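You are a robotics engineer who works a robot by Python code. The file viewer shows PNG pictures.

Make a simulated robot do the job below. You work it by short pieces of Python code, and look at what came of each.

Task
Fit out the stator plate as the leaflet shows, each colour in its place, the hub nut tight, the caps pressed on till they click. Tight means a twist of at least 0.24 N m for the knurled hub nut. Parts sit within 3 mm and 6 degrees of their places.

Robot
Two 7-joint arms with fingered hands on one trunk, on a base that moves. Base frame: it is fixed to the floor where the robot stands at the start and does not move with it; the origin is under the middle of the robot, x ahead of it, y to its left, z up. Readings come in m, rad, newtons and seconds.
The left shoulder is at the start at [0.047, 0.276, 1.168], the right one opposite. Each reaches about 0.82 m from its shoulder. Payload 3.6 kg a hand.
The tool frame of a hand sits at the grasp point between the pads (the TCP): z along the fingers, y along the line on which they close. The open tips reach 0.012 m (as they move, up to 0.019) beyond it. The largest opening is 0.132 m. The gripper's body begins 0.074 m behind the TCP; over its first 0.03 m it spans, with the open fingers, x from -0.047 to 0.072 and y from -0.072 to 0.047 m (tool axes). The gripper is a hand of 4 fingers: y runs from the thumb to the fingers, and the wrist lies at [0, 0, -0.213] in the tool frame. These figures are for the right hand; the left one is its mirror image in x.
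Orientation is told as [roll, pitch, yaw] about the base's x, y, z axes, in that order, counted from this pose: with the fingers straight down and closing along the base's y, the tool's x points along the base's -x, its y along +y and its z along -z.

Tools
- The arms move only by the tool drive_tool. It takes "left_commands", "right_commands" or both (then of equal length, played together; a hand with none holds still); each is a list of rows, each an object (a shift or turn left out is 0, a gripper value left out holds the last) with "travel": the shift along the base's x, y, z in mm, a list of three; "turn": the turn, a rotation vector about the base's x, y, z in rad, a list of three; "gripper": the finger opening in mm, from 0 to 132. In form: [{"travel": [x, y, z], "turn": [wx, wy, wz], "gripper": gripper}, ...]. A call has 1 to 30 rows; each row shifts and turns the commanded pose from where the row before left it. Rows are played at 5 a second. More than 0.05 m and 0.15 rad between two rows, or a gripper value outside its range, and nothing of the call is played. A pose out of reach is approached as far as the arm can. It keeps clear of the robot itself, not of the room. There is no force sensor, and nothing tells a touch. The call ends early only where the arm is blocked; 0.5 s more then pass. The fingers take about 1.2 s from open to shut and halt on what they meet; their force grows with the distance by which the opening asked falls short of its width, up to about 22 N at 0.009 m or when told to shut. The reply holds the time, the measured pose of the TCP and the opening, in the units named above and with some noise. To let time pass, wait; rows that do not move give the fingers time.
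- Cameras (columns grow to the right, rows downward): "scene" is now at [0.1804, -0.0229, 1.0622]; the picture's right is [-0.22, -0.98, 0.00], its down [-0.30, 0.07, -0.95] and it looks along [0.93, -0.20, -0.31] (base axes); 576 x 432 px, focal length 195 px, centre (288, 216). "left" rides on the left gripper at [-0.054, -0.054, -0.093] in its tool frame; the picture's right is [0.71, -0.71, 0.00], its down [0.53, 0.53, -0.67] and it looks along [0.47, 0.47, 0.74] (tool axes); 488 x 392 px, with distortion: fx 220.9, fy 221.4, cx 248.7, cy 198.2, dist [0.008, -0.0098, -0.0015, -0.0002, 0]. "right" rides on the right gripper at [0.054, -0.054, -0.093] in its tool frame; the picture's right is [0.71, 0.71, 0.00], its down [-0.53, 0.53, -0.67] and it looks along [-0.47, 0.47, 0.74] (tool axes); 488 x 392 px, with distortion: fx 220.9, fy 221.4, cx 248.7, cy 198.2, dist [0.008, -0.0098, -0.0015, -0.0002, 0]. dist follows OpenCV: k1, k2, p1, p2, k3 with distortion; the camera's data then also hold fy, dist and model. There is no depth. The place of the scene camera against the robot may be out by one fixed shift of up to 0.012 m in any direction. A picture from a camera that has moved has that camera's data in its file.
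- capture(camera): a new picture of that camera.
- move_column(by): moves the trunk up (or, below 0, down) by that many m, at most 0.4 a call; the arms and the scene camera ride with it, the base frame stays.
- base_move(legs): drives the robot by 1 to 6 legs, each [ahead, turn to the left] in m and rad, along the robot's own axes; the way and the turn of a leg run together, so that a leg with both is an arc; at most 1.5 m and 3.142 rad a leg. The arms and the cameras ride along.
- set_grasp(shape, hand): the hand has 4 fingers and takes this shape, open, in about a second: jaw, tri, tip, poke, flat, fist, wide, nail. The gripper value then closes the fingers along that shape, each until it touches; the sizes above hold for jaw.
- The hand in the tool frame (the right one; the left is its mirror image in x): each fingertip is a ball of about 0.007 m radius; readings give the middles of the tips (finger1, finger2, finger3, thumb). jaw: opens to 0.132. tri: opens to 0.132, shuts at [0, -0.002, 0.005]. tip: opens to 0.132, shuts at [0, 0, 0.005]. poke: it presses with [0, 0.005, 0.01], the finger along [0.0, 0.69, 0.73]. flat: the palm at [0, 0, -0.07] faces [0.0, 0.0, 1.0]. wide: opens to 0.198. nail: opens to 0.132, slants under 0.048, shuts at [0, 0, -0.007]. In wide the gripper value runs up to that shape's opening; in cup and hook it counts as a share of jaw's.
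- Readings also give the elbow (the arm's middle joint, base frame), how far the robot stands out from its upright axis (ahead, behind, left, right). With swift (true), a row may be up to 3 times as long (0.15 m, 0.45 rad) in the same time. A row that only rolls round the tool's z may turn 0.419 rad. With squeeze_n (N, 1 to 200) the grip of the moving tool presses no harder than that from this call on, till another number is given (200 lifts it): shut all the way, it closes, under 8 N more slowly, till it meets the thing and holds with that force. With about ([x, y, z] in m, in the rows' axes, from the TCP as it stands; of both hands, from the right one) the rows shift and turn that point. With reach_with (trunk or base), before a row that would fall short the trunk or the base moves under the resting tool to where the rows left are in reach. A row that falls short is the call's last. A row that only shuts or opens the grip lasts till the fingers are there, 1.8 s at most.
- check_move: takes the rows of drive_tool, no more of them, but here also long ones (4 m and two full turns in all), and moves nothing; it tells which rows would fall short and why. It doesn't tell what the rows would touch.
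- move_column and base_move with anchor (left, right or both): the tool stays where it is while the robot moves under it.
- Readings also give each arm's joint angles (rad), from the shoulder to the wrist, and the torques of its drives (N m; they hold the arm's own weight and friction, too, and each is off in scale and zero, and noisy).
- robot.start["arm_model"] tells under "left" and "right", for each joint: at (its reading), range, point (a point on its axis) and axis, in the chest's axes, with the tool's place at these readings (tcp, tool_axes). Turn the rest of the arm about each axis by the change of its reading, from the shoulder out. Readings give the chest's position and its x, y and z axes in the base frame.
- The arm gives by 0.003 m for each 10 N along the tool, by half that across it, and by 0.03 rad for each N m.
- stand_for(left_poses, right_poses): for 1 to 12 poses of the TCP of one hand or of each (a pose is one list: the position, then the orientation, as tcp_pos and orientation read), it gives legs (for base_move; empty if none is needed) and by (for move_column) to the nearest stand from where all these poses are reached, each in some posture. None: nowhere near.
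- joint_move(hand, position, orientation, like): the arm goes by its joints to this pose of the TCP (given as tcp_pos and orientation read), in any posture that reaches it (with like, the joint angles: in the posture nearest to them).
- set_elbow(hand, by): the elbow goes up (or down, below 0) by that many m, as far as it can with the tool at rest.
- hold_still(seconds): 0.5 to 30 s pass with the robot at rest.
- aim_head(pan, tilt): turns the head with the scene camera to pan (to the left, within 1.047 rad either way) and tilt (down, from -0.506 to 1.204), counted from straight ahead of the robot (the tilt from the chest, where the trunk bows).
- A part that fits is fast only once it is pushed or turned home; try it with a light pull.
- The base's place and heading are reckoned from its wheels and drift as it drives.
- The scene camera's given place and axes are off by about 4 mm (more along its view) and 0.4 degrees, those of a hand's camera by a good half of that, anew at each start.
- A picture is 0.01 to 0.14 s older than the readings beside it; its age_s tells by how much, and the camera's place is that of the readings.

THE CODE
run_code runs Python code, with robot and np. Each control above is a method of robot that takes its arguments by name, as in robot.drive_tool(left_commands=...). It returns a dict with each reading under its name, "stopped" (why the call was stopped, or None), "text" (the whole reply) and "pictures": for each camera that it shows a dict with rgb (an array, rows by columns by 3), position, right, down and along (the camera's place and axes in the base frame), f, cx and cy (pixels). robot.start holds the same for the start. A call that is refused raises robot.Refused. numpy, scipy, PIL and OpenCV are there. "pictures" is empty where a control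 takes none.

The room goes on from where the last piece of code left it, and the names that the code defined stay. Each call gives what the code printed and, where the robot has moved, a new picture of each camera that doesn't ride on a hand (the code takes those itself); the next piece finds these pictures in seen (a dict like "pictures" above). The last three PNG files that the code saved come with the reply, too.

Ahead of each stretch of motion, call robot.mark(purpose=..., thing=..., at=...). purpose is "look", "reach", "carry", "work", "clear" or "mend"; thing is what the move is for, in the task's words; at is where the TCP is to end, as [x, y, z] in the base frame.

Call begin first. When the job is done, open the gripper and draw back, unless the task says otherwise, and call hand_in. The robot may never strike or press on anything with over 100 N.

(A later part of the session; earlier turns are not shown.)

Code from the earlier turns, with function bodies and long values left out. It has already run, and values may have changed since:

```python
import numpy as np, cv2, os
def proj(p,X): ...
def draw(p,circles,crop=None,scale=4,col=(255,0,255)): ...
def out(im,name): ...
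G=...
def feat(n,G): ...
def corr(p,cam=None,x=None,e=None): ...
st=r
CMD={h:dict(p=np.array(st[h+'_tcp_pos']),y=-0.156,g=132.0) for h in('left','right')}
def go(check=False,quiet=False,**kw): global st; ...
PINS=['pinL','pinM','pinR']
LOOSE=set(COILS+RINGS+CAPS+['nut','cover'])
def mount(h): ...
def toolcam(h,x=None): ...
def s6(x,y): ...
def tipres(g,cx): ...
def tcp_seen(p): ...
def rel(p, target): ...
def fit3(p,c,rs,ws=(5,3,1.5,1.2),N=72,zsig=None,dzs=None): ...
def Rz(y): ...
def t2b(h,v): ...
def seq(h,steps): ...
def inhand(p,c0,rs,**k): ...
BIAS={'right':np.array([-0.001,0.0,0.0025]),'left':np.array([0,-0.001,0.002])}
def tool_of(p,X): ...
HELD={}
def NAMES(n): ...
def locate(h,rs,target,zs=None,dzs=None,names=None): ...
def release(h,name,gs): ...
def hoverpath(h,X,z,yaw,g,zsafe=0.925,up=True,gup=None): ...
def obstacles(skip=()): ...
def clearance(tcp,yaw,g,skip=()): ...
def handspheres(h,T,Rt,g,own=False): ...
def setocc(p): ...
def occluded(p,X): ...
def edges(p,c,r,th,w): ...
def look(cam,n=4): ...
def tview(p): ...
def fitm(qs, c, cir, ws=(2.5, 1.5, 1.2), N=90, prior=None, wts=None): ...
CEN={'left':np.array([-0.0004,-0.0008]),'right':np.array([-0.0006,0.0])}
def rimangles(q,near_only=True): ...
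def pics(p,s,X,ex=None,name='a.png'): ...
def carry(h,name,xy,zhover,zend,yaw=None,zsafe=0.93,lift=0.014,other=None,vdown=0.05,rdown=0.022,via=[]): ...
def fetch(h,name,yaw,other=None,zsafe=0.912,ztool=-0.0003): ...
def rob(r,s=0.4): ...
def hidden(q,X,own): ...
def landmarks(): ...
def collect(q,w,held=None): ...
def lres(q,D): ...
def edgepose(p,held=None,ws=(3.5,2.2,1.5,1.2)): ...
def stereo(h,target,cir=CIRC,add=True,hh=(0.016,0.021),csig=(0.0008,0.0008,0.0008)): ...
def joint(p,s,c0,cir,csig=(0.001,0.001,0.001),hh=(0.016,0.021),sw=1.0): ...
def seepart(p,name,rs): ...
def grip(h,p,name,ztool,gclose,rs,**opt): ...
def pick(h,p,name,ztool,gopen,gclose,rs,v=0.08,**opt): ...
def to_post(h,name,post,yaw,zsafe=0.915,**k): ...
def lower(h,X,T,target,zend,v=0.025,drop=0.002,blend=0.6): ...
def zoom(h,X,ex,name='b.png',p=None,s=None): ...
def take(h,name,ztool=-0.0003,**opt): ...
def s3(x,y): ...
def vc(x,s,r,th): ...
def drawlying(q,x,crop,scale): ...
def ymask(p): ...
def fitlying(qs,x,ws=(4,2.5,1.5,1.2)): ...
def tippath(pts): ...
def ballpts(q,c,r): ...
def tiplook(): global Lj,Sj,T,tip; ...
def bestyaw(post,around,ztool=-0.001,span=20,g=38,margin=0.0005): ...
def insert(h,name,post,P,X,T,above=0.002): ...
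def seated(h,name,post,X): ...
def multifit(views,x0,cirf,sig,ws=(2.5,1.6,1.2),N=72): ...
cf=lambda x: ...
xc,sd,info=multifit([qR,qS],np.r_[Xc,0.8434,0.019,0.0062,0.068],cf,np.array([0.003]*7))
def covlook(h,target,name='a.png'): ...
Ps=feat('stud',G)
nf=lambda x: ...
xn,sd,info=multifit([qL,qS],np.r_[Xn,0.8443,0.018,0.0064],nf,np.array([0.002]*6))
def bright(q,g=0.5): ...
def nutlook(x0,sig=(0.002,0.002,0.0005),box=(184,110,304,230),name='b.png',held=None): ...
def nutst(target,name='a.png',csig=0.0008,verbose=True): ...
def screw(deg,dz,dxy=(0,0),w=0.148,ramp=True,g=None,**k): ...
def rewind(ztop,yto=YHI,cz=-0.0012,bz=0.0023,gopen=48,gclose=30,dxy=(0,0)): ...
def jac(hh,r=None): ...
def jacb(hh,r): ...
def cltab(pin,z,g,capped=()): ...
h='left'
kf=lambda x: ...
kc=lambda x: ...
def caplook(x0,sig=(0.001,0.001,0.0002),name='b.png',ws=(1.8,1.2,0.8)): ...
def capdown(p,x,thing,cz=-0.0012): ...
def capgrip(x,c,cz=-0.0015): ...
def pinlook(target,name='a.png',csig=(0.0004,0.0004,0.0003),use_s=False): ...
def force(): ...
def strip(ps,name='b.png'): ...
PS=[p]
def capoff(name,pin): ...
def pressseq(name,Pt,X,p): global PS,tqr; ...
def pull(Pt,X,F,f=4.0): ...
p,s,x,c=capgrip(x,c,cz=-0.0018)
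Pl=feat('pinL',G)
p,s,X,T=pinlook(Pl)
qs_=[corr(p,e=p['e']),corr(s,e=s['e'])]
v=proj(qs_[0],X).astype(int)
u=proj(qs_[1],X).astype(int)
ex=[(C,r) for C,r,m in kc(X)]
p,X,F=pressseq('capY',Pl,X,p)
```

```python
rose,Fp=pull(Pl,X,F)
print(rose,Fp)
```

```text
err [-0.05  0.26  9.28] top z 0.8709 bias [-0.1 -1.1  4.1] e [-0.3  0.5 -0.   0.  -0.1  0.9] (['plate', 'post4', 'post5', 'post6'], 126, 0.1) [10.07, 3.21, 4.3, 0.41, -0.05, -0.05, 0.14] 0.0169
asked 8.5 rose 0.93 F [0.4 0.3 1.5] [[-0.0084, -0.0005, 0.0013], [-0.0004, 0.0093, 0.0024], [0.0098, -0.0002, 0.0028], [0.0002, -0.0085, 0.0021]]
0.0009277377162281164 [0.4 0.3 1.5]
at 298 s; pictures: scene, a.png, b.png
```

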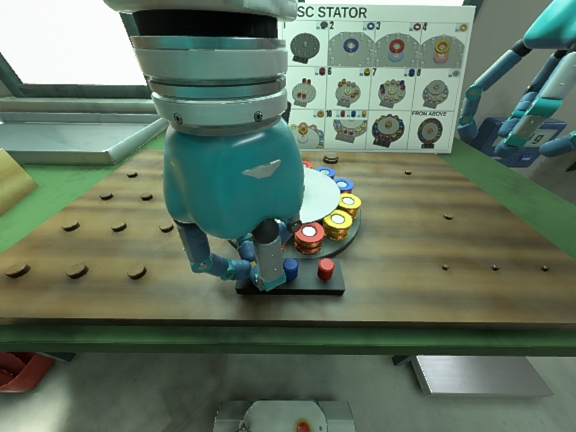

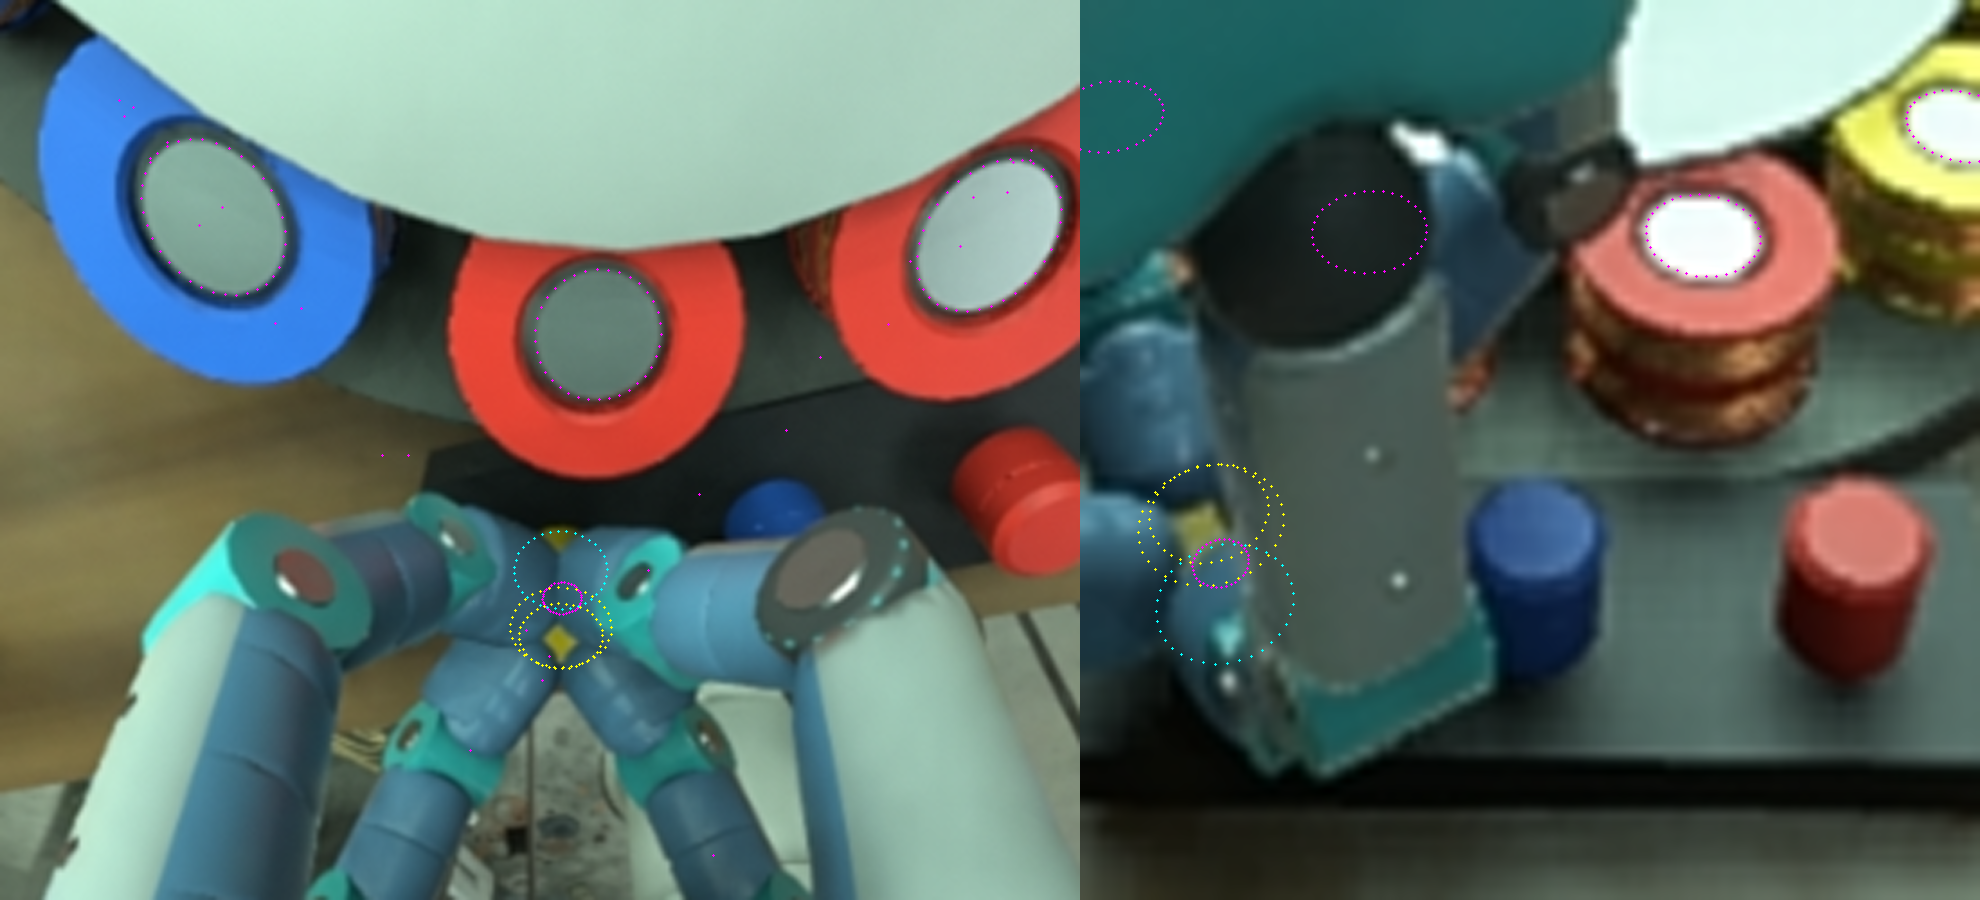

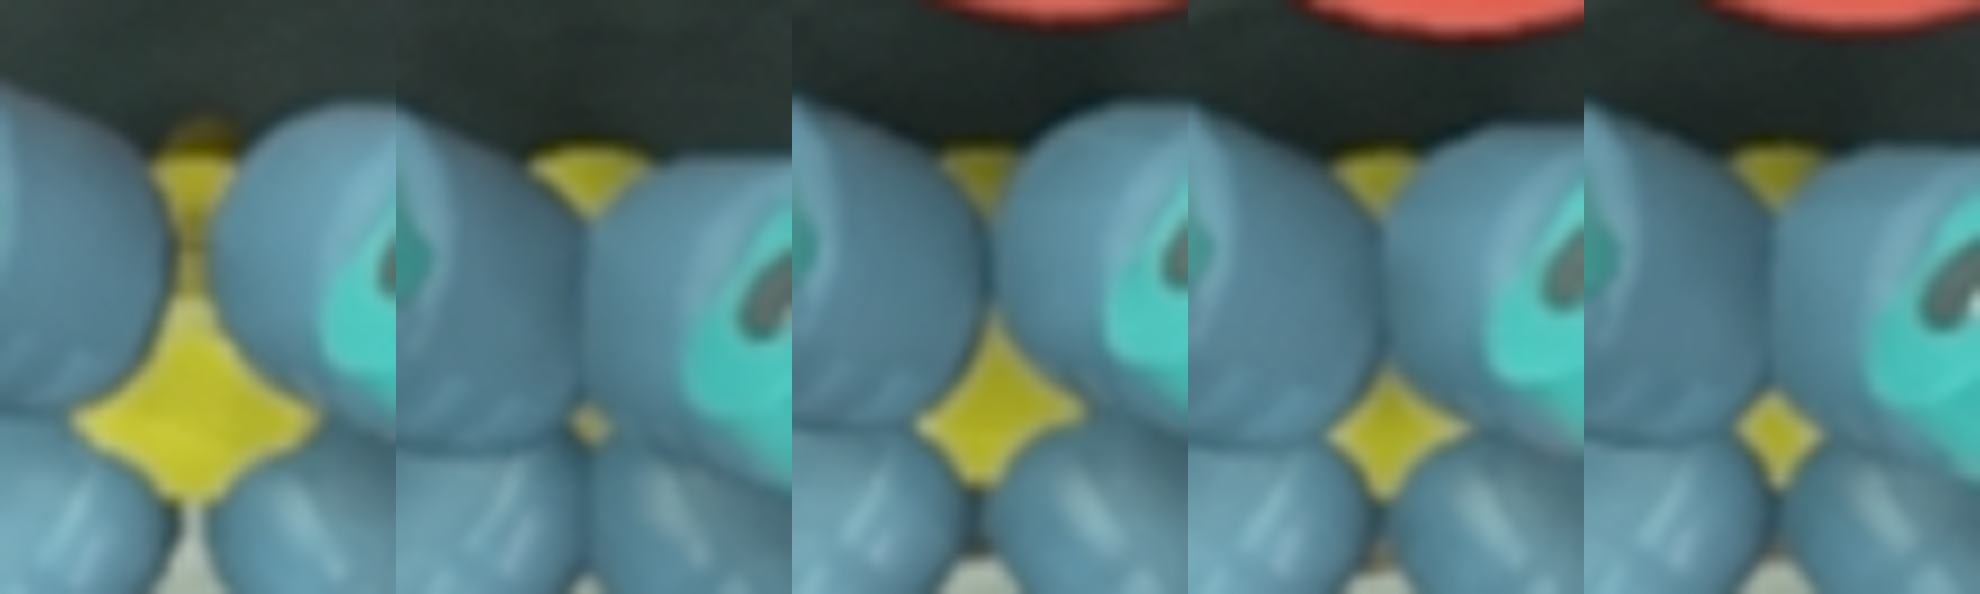

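```python
def edgev(p):
    g=np.asarray(p['rgb'],float)[148:166,248:252].mean(1);yv=(g[:,0]+g[:,1])/2-g[:,2];lo,hi=yv[:4].mean(),yv[10:13].mean();t=(lo+hi)/2
    k=np.argmax(yv>t);return 148+k-1+(t-yv[k-1])/(yv[k]-yv[k-1])
def capbottom(p):
    q=corr(p,e=p['e']);az=np.arctan2(*(q['position']-Pl)[1::-1]);zs=np.linspace(0.848,0.868,201)
    vs=[proj(q,np.r_[Pl[:2]+0.0075*np.array([np.cos(az),np.sin(az)]),z])[1] for z in zs];return np.interp(edgev(p),vs,zs)
go(left=[dict(p=CMD[h]['p']+[0,0,0.0018],v=0.02)],quiet=True)
p,s,X2,T=pinlook(Pl);PS.append(p);print('F',force(),st['left_fingertips']);strip(PS)
print('cap bottom z',[round(float(capbottom(q_)),4) for q_ in PS])
```

```text
err [-0.08  0.29  9.32] top z 0.8709 bias [-0.1 -1.1  2.3] e [-0.4  0.5 -0.1  0.1 -0.1  0.9] (['plate', 'post4', 'post5', 'post6'], 125, 0.1) [11.77, 3.53, 5.74, 0.67, 0.36, 0.22, 0.12] 0.017
F [ 0.9 -1.6 -5.9] [[-0.0084, -0.0005, 0.0013], [-0.0004, 0.0093, 0.0024], [0.0098, -0.0002, 0.0028], [0.0, -0.0079, 0.0011]]
cap bottom z [0.8641, 0.8591, 0.8537, 0.8526, 0.8529, 0.8529]
at 298 s; pictures: scene, a.png, b.png
```

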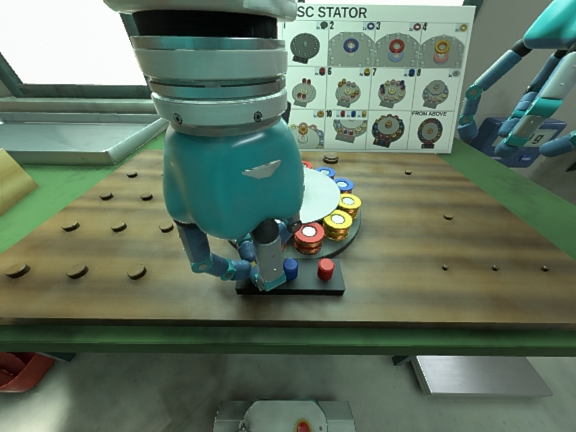

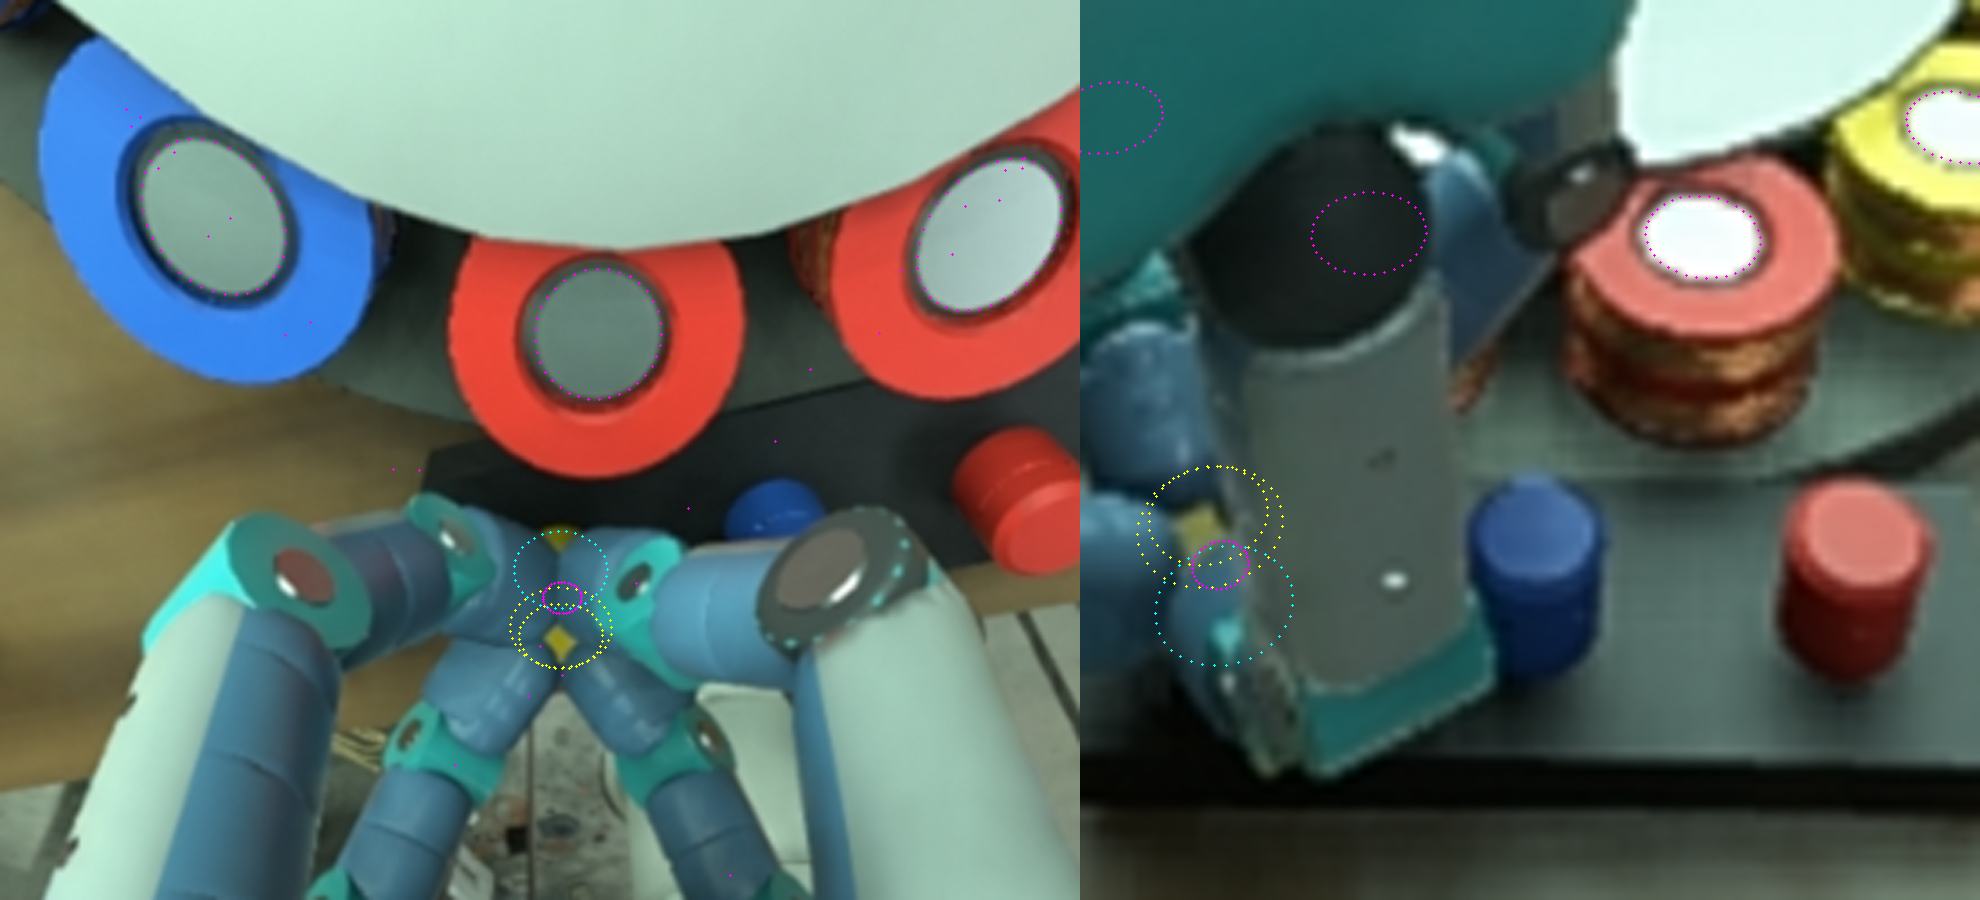

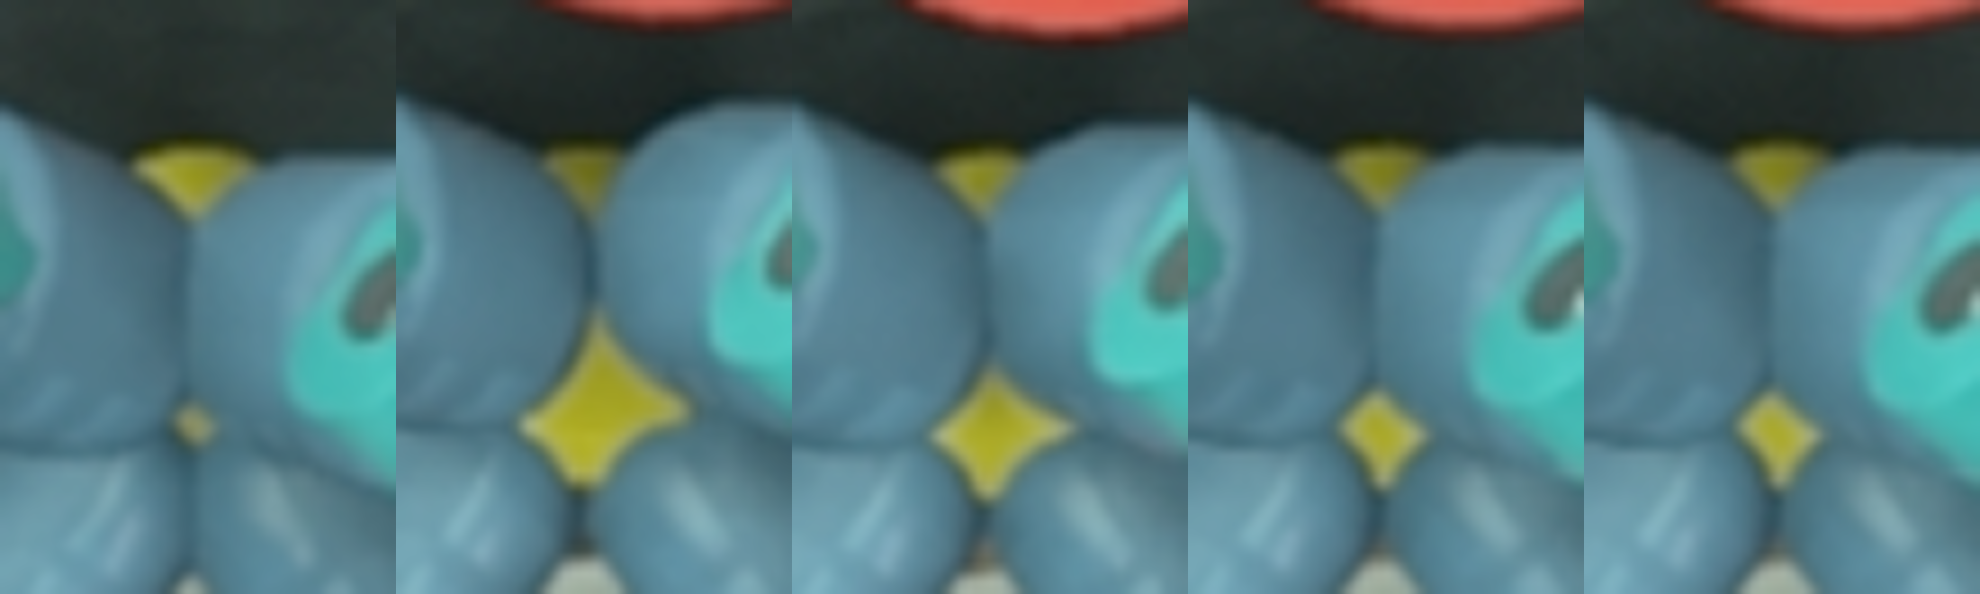

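```python
xY=capoff('capY','pinL')
Ly=look(h);edgepose(Ly,(xY,0.009,0.017))
pl=CMD[h]['p'];W=[dict(p=pl+[0,0,0.035],v=0.1,r=0.015),dict(p=[0.66,0.17,0.945],g=55,v=0.22)]
r=go(check=True,left=W);assert 'every row is in reach' in r['text']
robot.mark(purpose='clear',thing='yellow cap',at=[0.66,0.17,0.947])
go(left=W)
s=look('scene',12);edgepose(s,ws=(2.2,1.5,1.2));qS=corr(s,e=s['e']);print(s['e']*1000)
xs3,sd,info=multifit([qS,corr(Ly,e=Ly['e'])],xY,kc,np.array([0.001,0.001,0.002]),ws=(1.5,1.0,0.8));print('yellow cap, two views',xs3)
for n in PINS: print(n,multifit([qS],feat(n,G)*[1,1,0]+[0,0,0.8694],kc,np.array([0.00001,0.00001,0.002]),ws=(1.5,1.0,0.8))[0])
out(np.hstack([draw(qS,[],(205,145,375,305),6),cv2.resize(draw(bright(qS,0.7),[],(365,108,455,153),10),(900,450))[np.minimum(np.arange(960),449)]]),'a.png')
```

```text
cap on pin: top [ 0.5466 -0.0312  0.8698] off [0.01 0.03 1.22] [(0, 0, 52, 0.15), (0, 1, 47, 0.22), (0, 2, 20, 0.1)] 0.0257 [-0.   0.  -0.3]
9 rows every row is in reach
left fingertips at the last pose, as now bent (base frame): [[0.673, 0.174, 0.947], [0.654, 0.183, 0.946], [0.646, 0.163, 0.945], [0.665, 0.156, 0.947]]
left t 301.5 tcp [0.659, 0.1687, 0.9482] d [-1.  -1.3  3.2] ori [-0.001, 0.003, 0.384] cmdyaw 0.384 open 0.0543 q [1.332, 1.232, -1.241, 2.253, -1.541, 1.468, 0.272]
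[-0.2525 -0.2875 -0.139   0.8032 -0.3385  0.0645]
yellow cap, two views [ 0.5464 -0.0311  0.8695]
pinL [ 0.5466 -0.0312  0.8692]
pinM [ 0.5412 -0.0647  0.8686]
pinR [ 0.5358 -0.0982  0.8691]
at 302 s; pictures: scene, b.png, a.png
```

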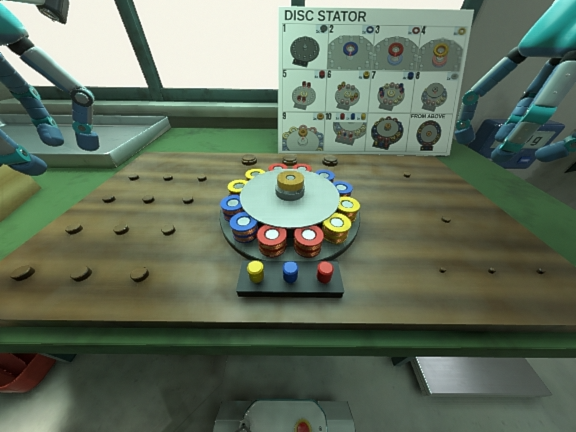

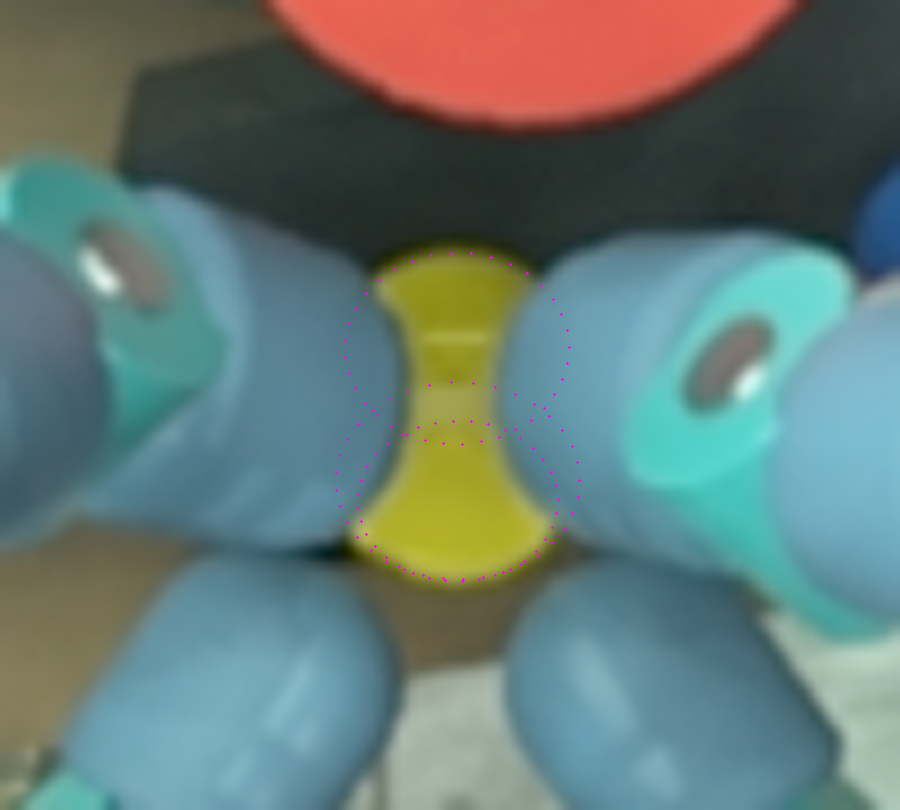

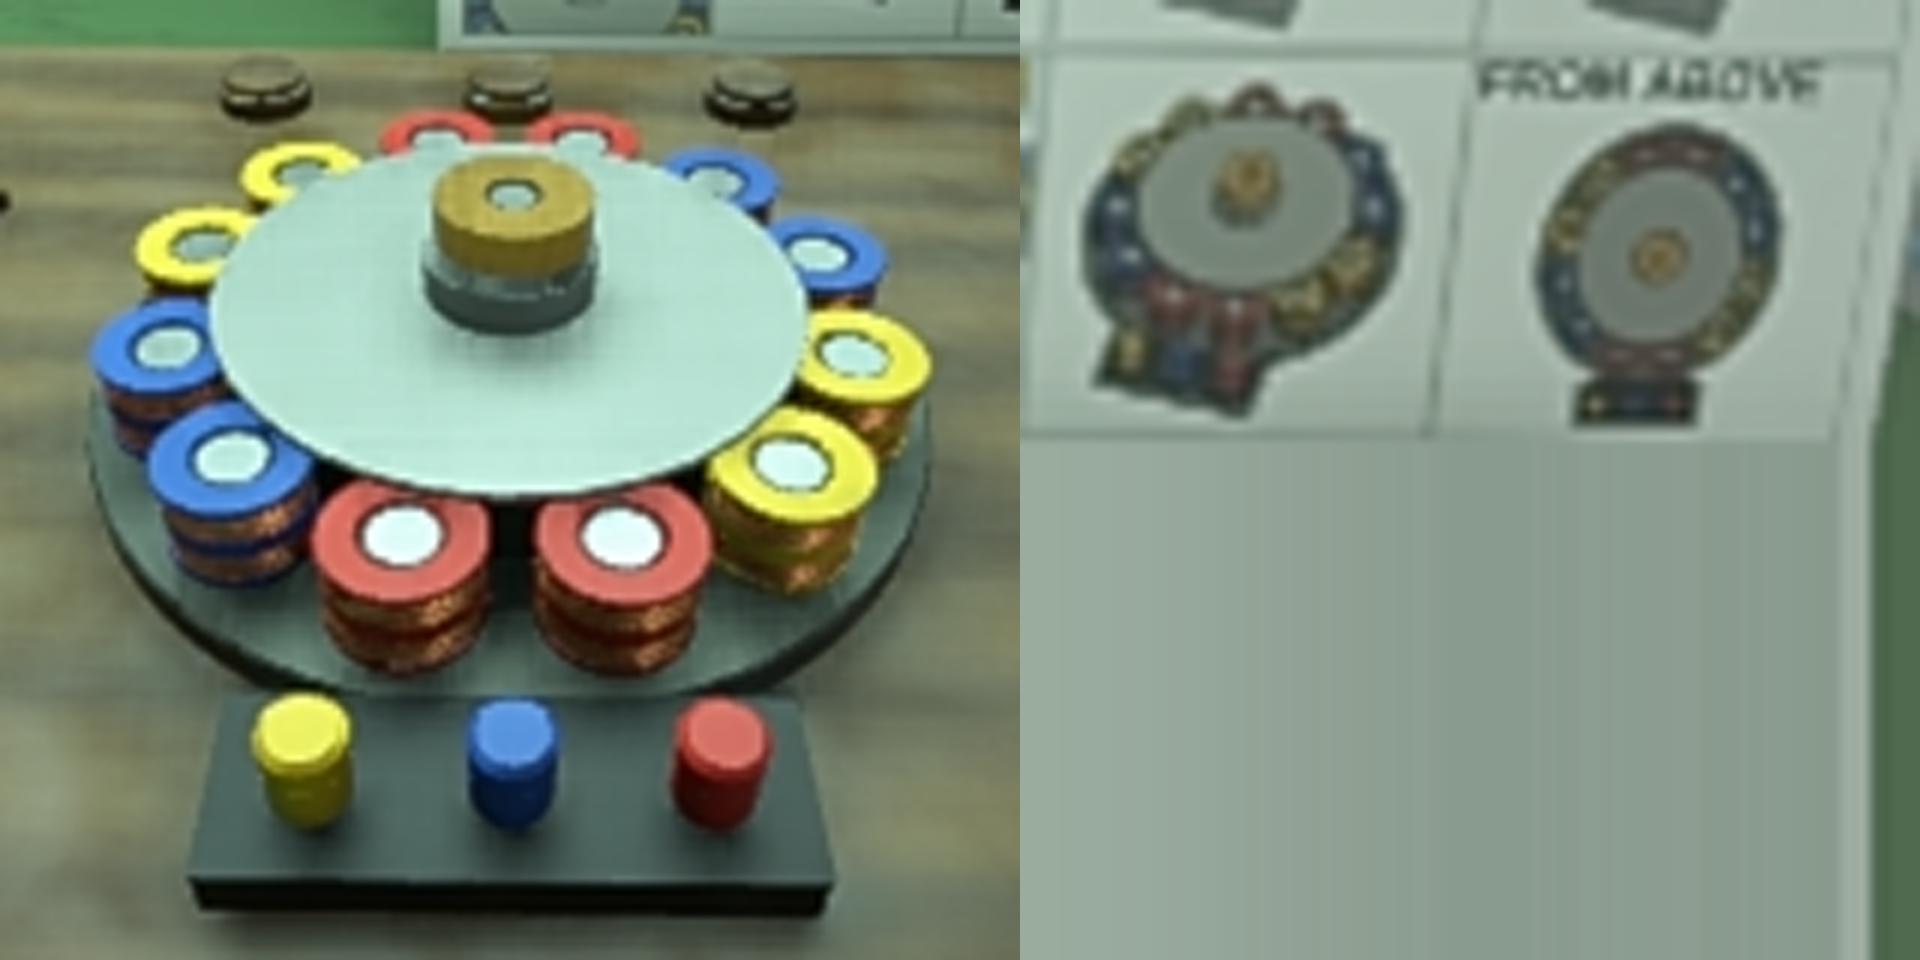

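```python
xn2,sd,info=multifit([qS],np.r_[Ps[:2],0.8985],lambda x:[(x[:3],0.0178,'all'),(x[:3],0.0064,'all'),(x[:3]-[0,0,0.0096],0.0178,'near')],np.array([0.00002,0.00002,0.002]));print('nut top',xn2,info)
xc2,sd,info=multifit([qS],np.r_[Ps[:2],0.8854],lambda x:[(x[:3]-[0,0,0.0108],0.0678,'all'),(x[:3]-[0,0,0.0108],0.0199,'near')],np.array([0.001,0.001,0.001]));print('cover boss top',xc2,info)
print('hub top',feat('hub',G)[2],'cover height %.4f'%(xc[2]-0.840),'nut height %.4f'%(xn[2]-0.840))
Rz_=look('right',4);Lz_=look('left',4)
out(np.hstack([draw(Rz_,[],(0,0,488,392),2),draw(Lz_,[],(0,0,488,392),2)]),'a.png')
print(st['left_opening'],st['right_opening'],st['left_tcp_pos'],st['right_tcp_pos'])
```

```text
nut top [ 0.6554 -0.083   0.899 ] [(0, 0, 72, 0.13), (0, 1, 72, 0.17), (0, 2, 29, 0.13)]
cover boss top [ 0.6552 -0.0824  0.886 ] [(0, 0, 72, 0.18), (0, 1, 29, 0.21)]
hub top 0.872227650981607 cover height 0.0143 nut height 0.0131
0.0543 0.0551 [0.659, 0.1687, 0.9482] [0.6203, -0.3296, 0.9469]
at 302 s; pictures: a.png
```

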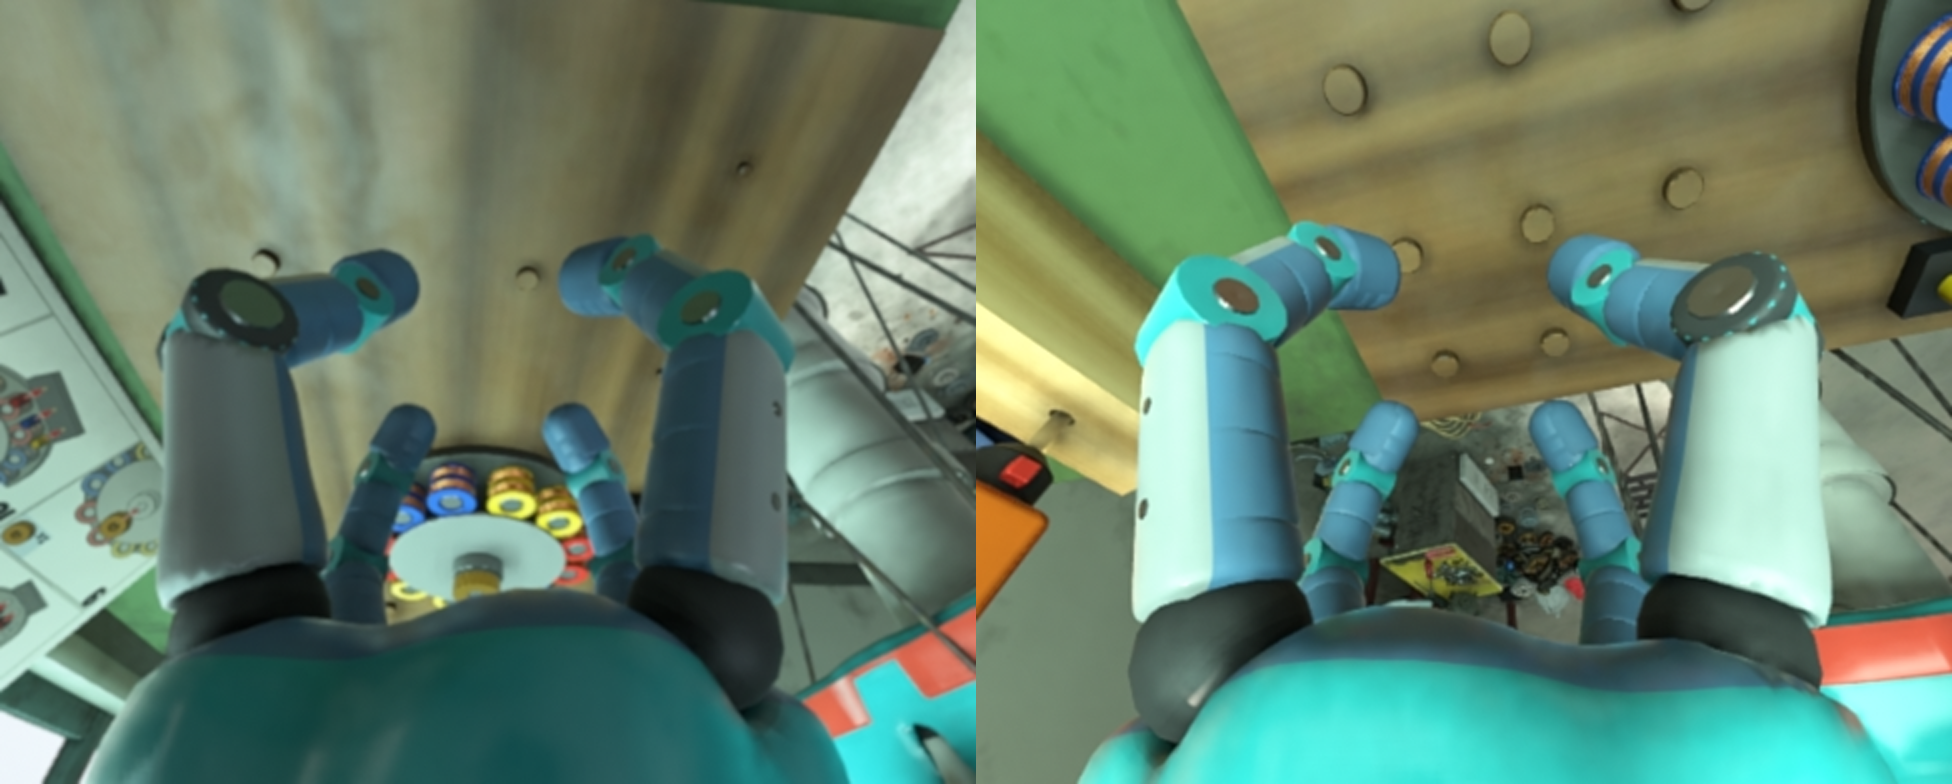

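Request:
hand_in()

```text
Handed in.
```

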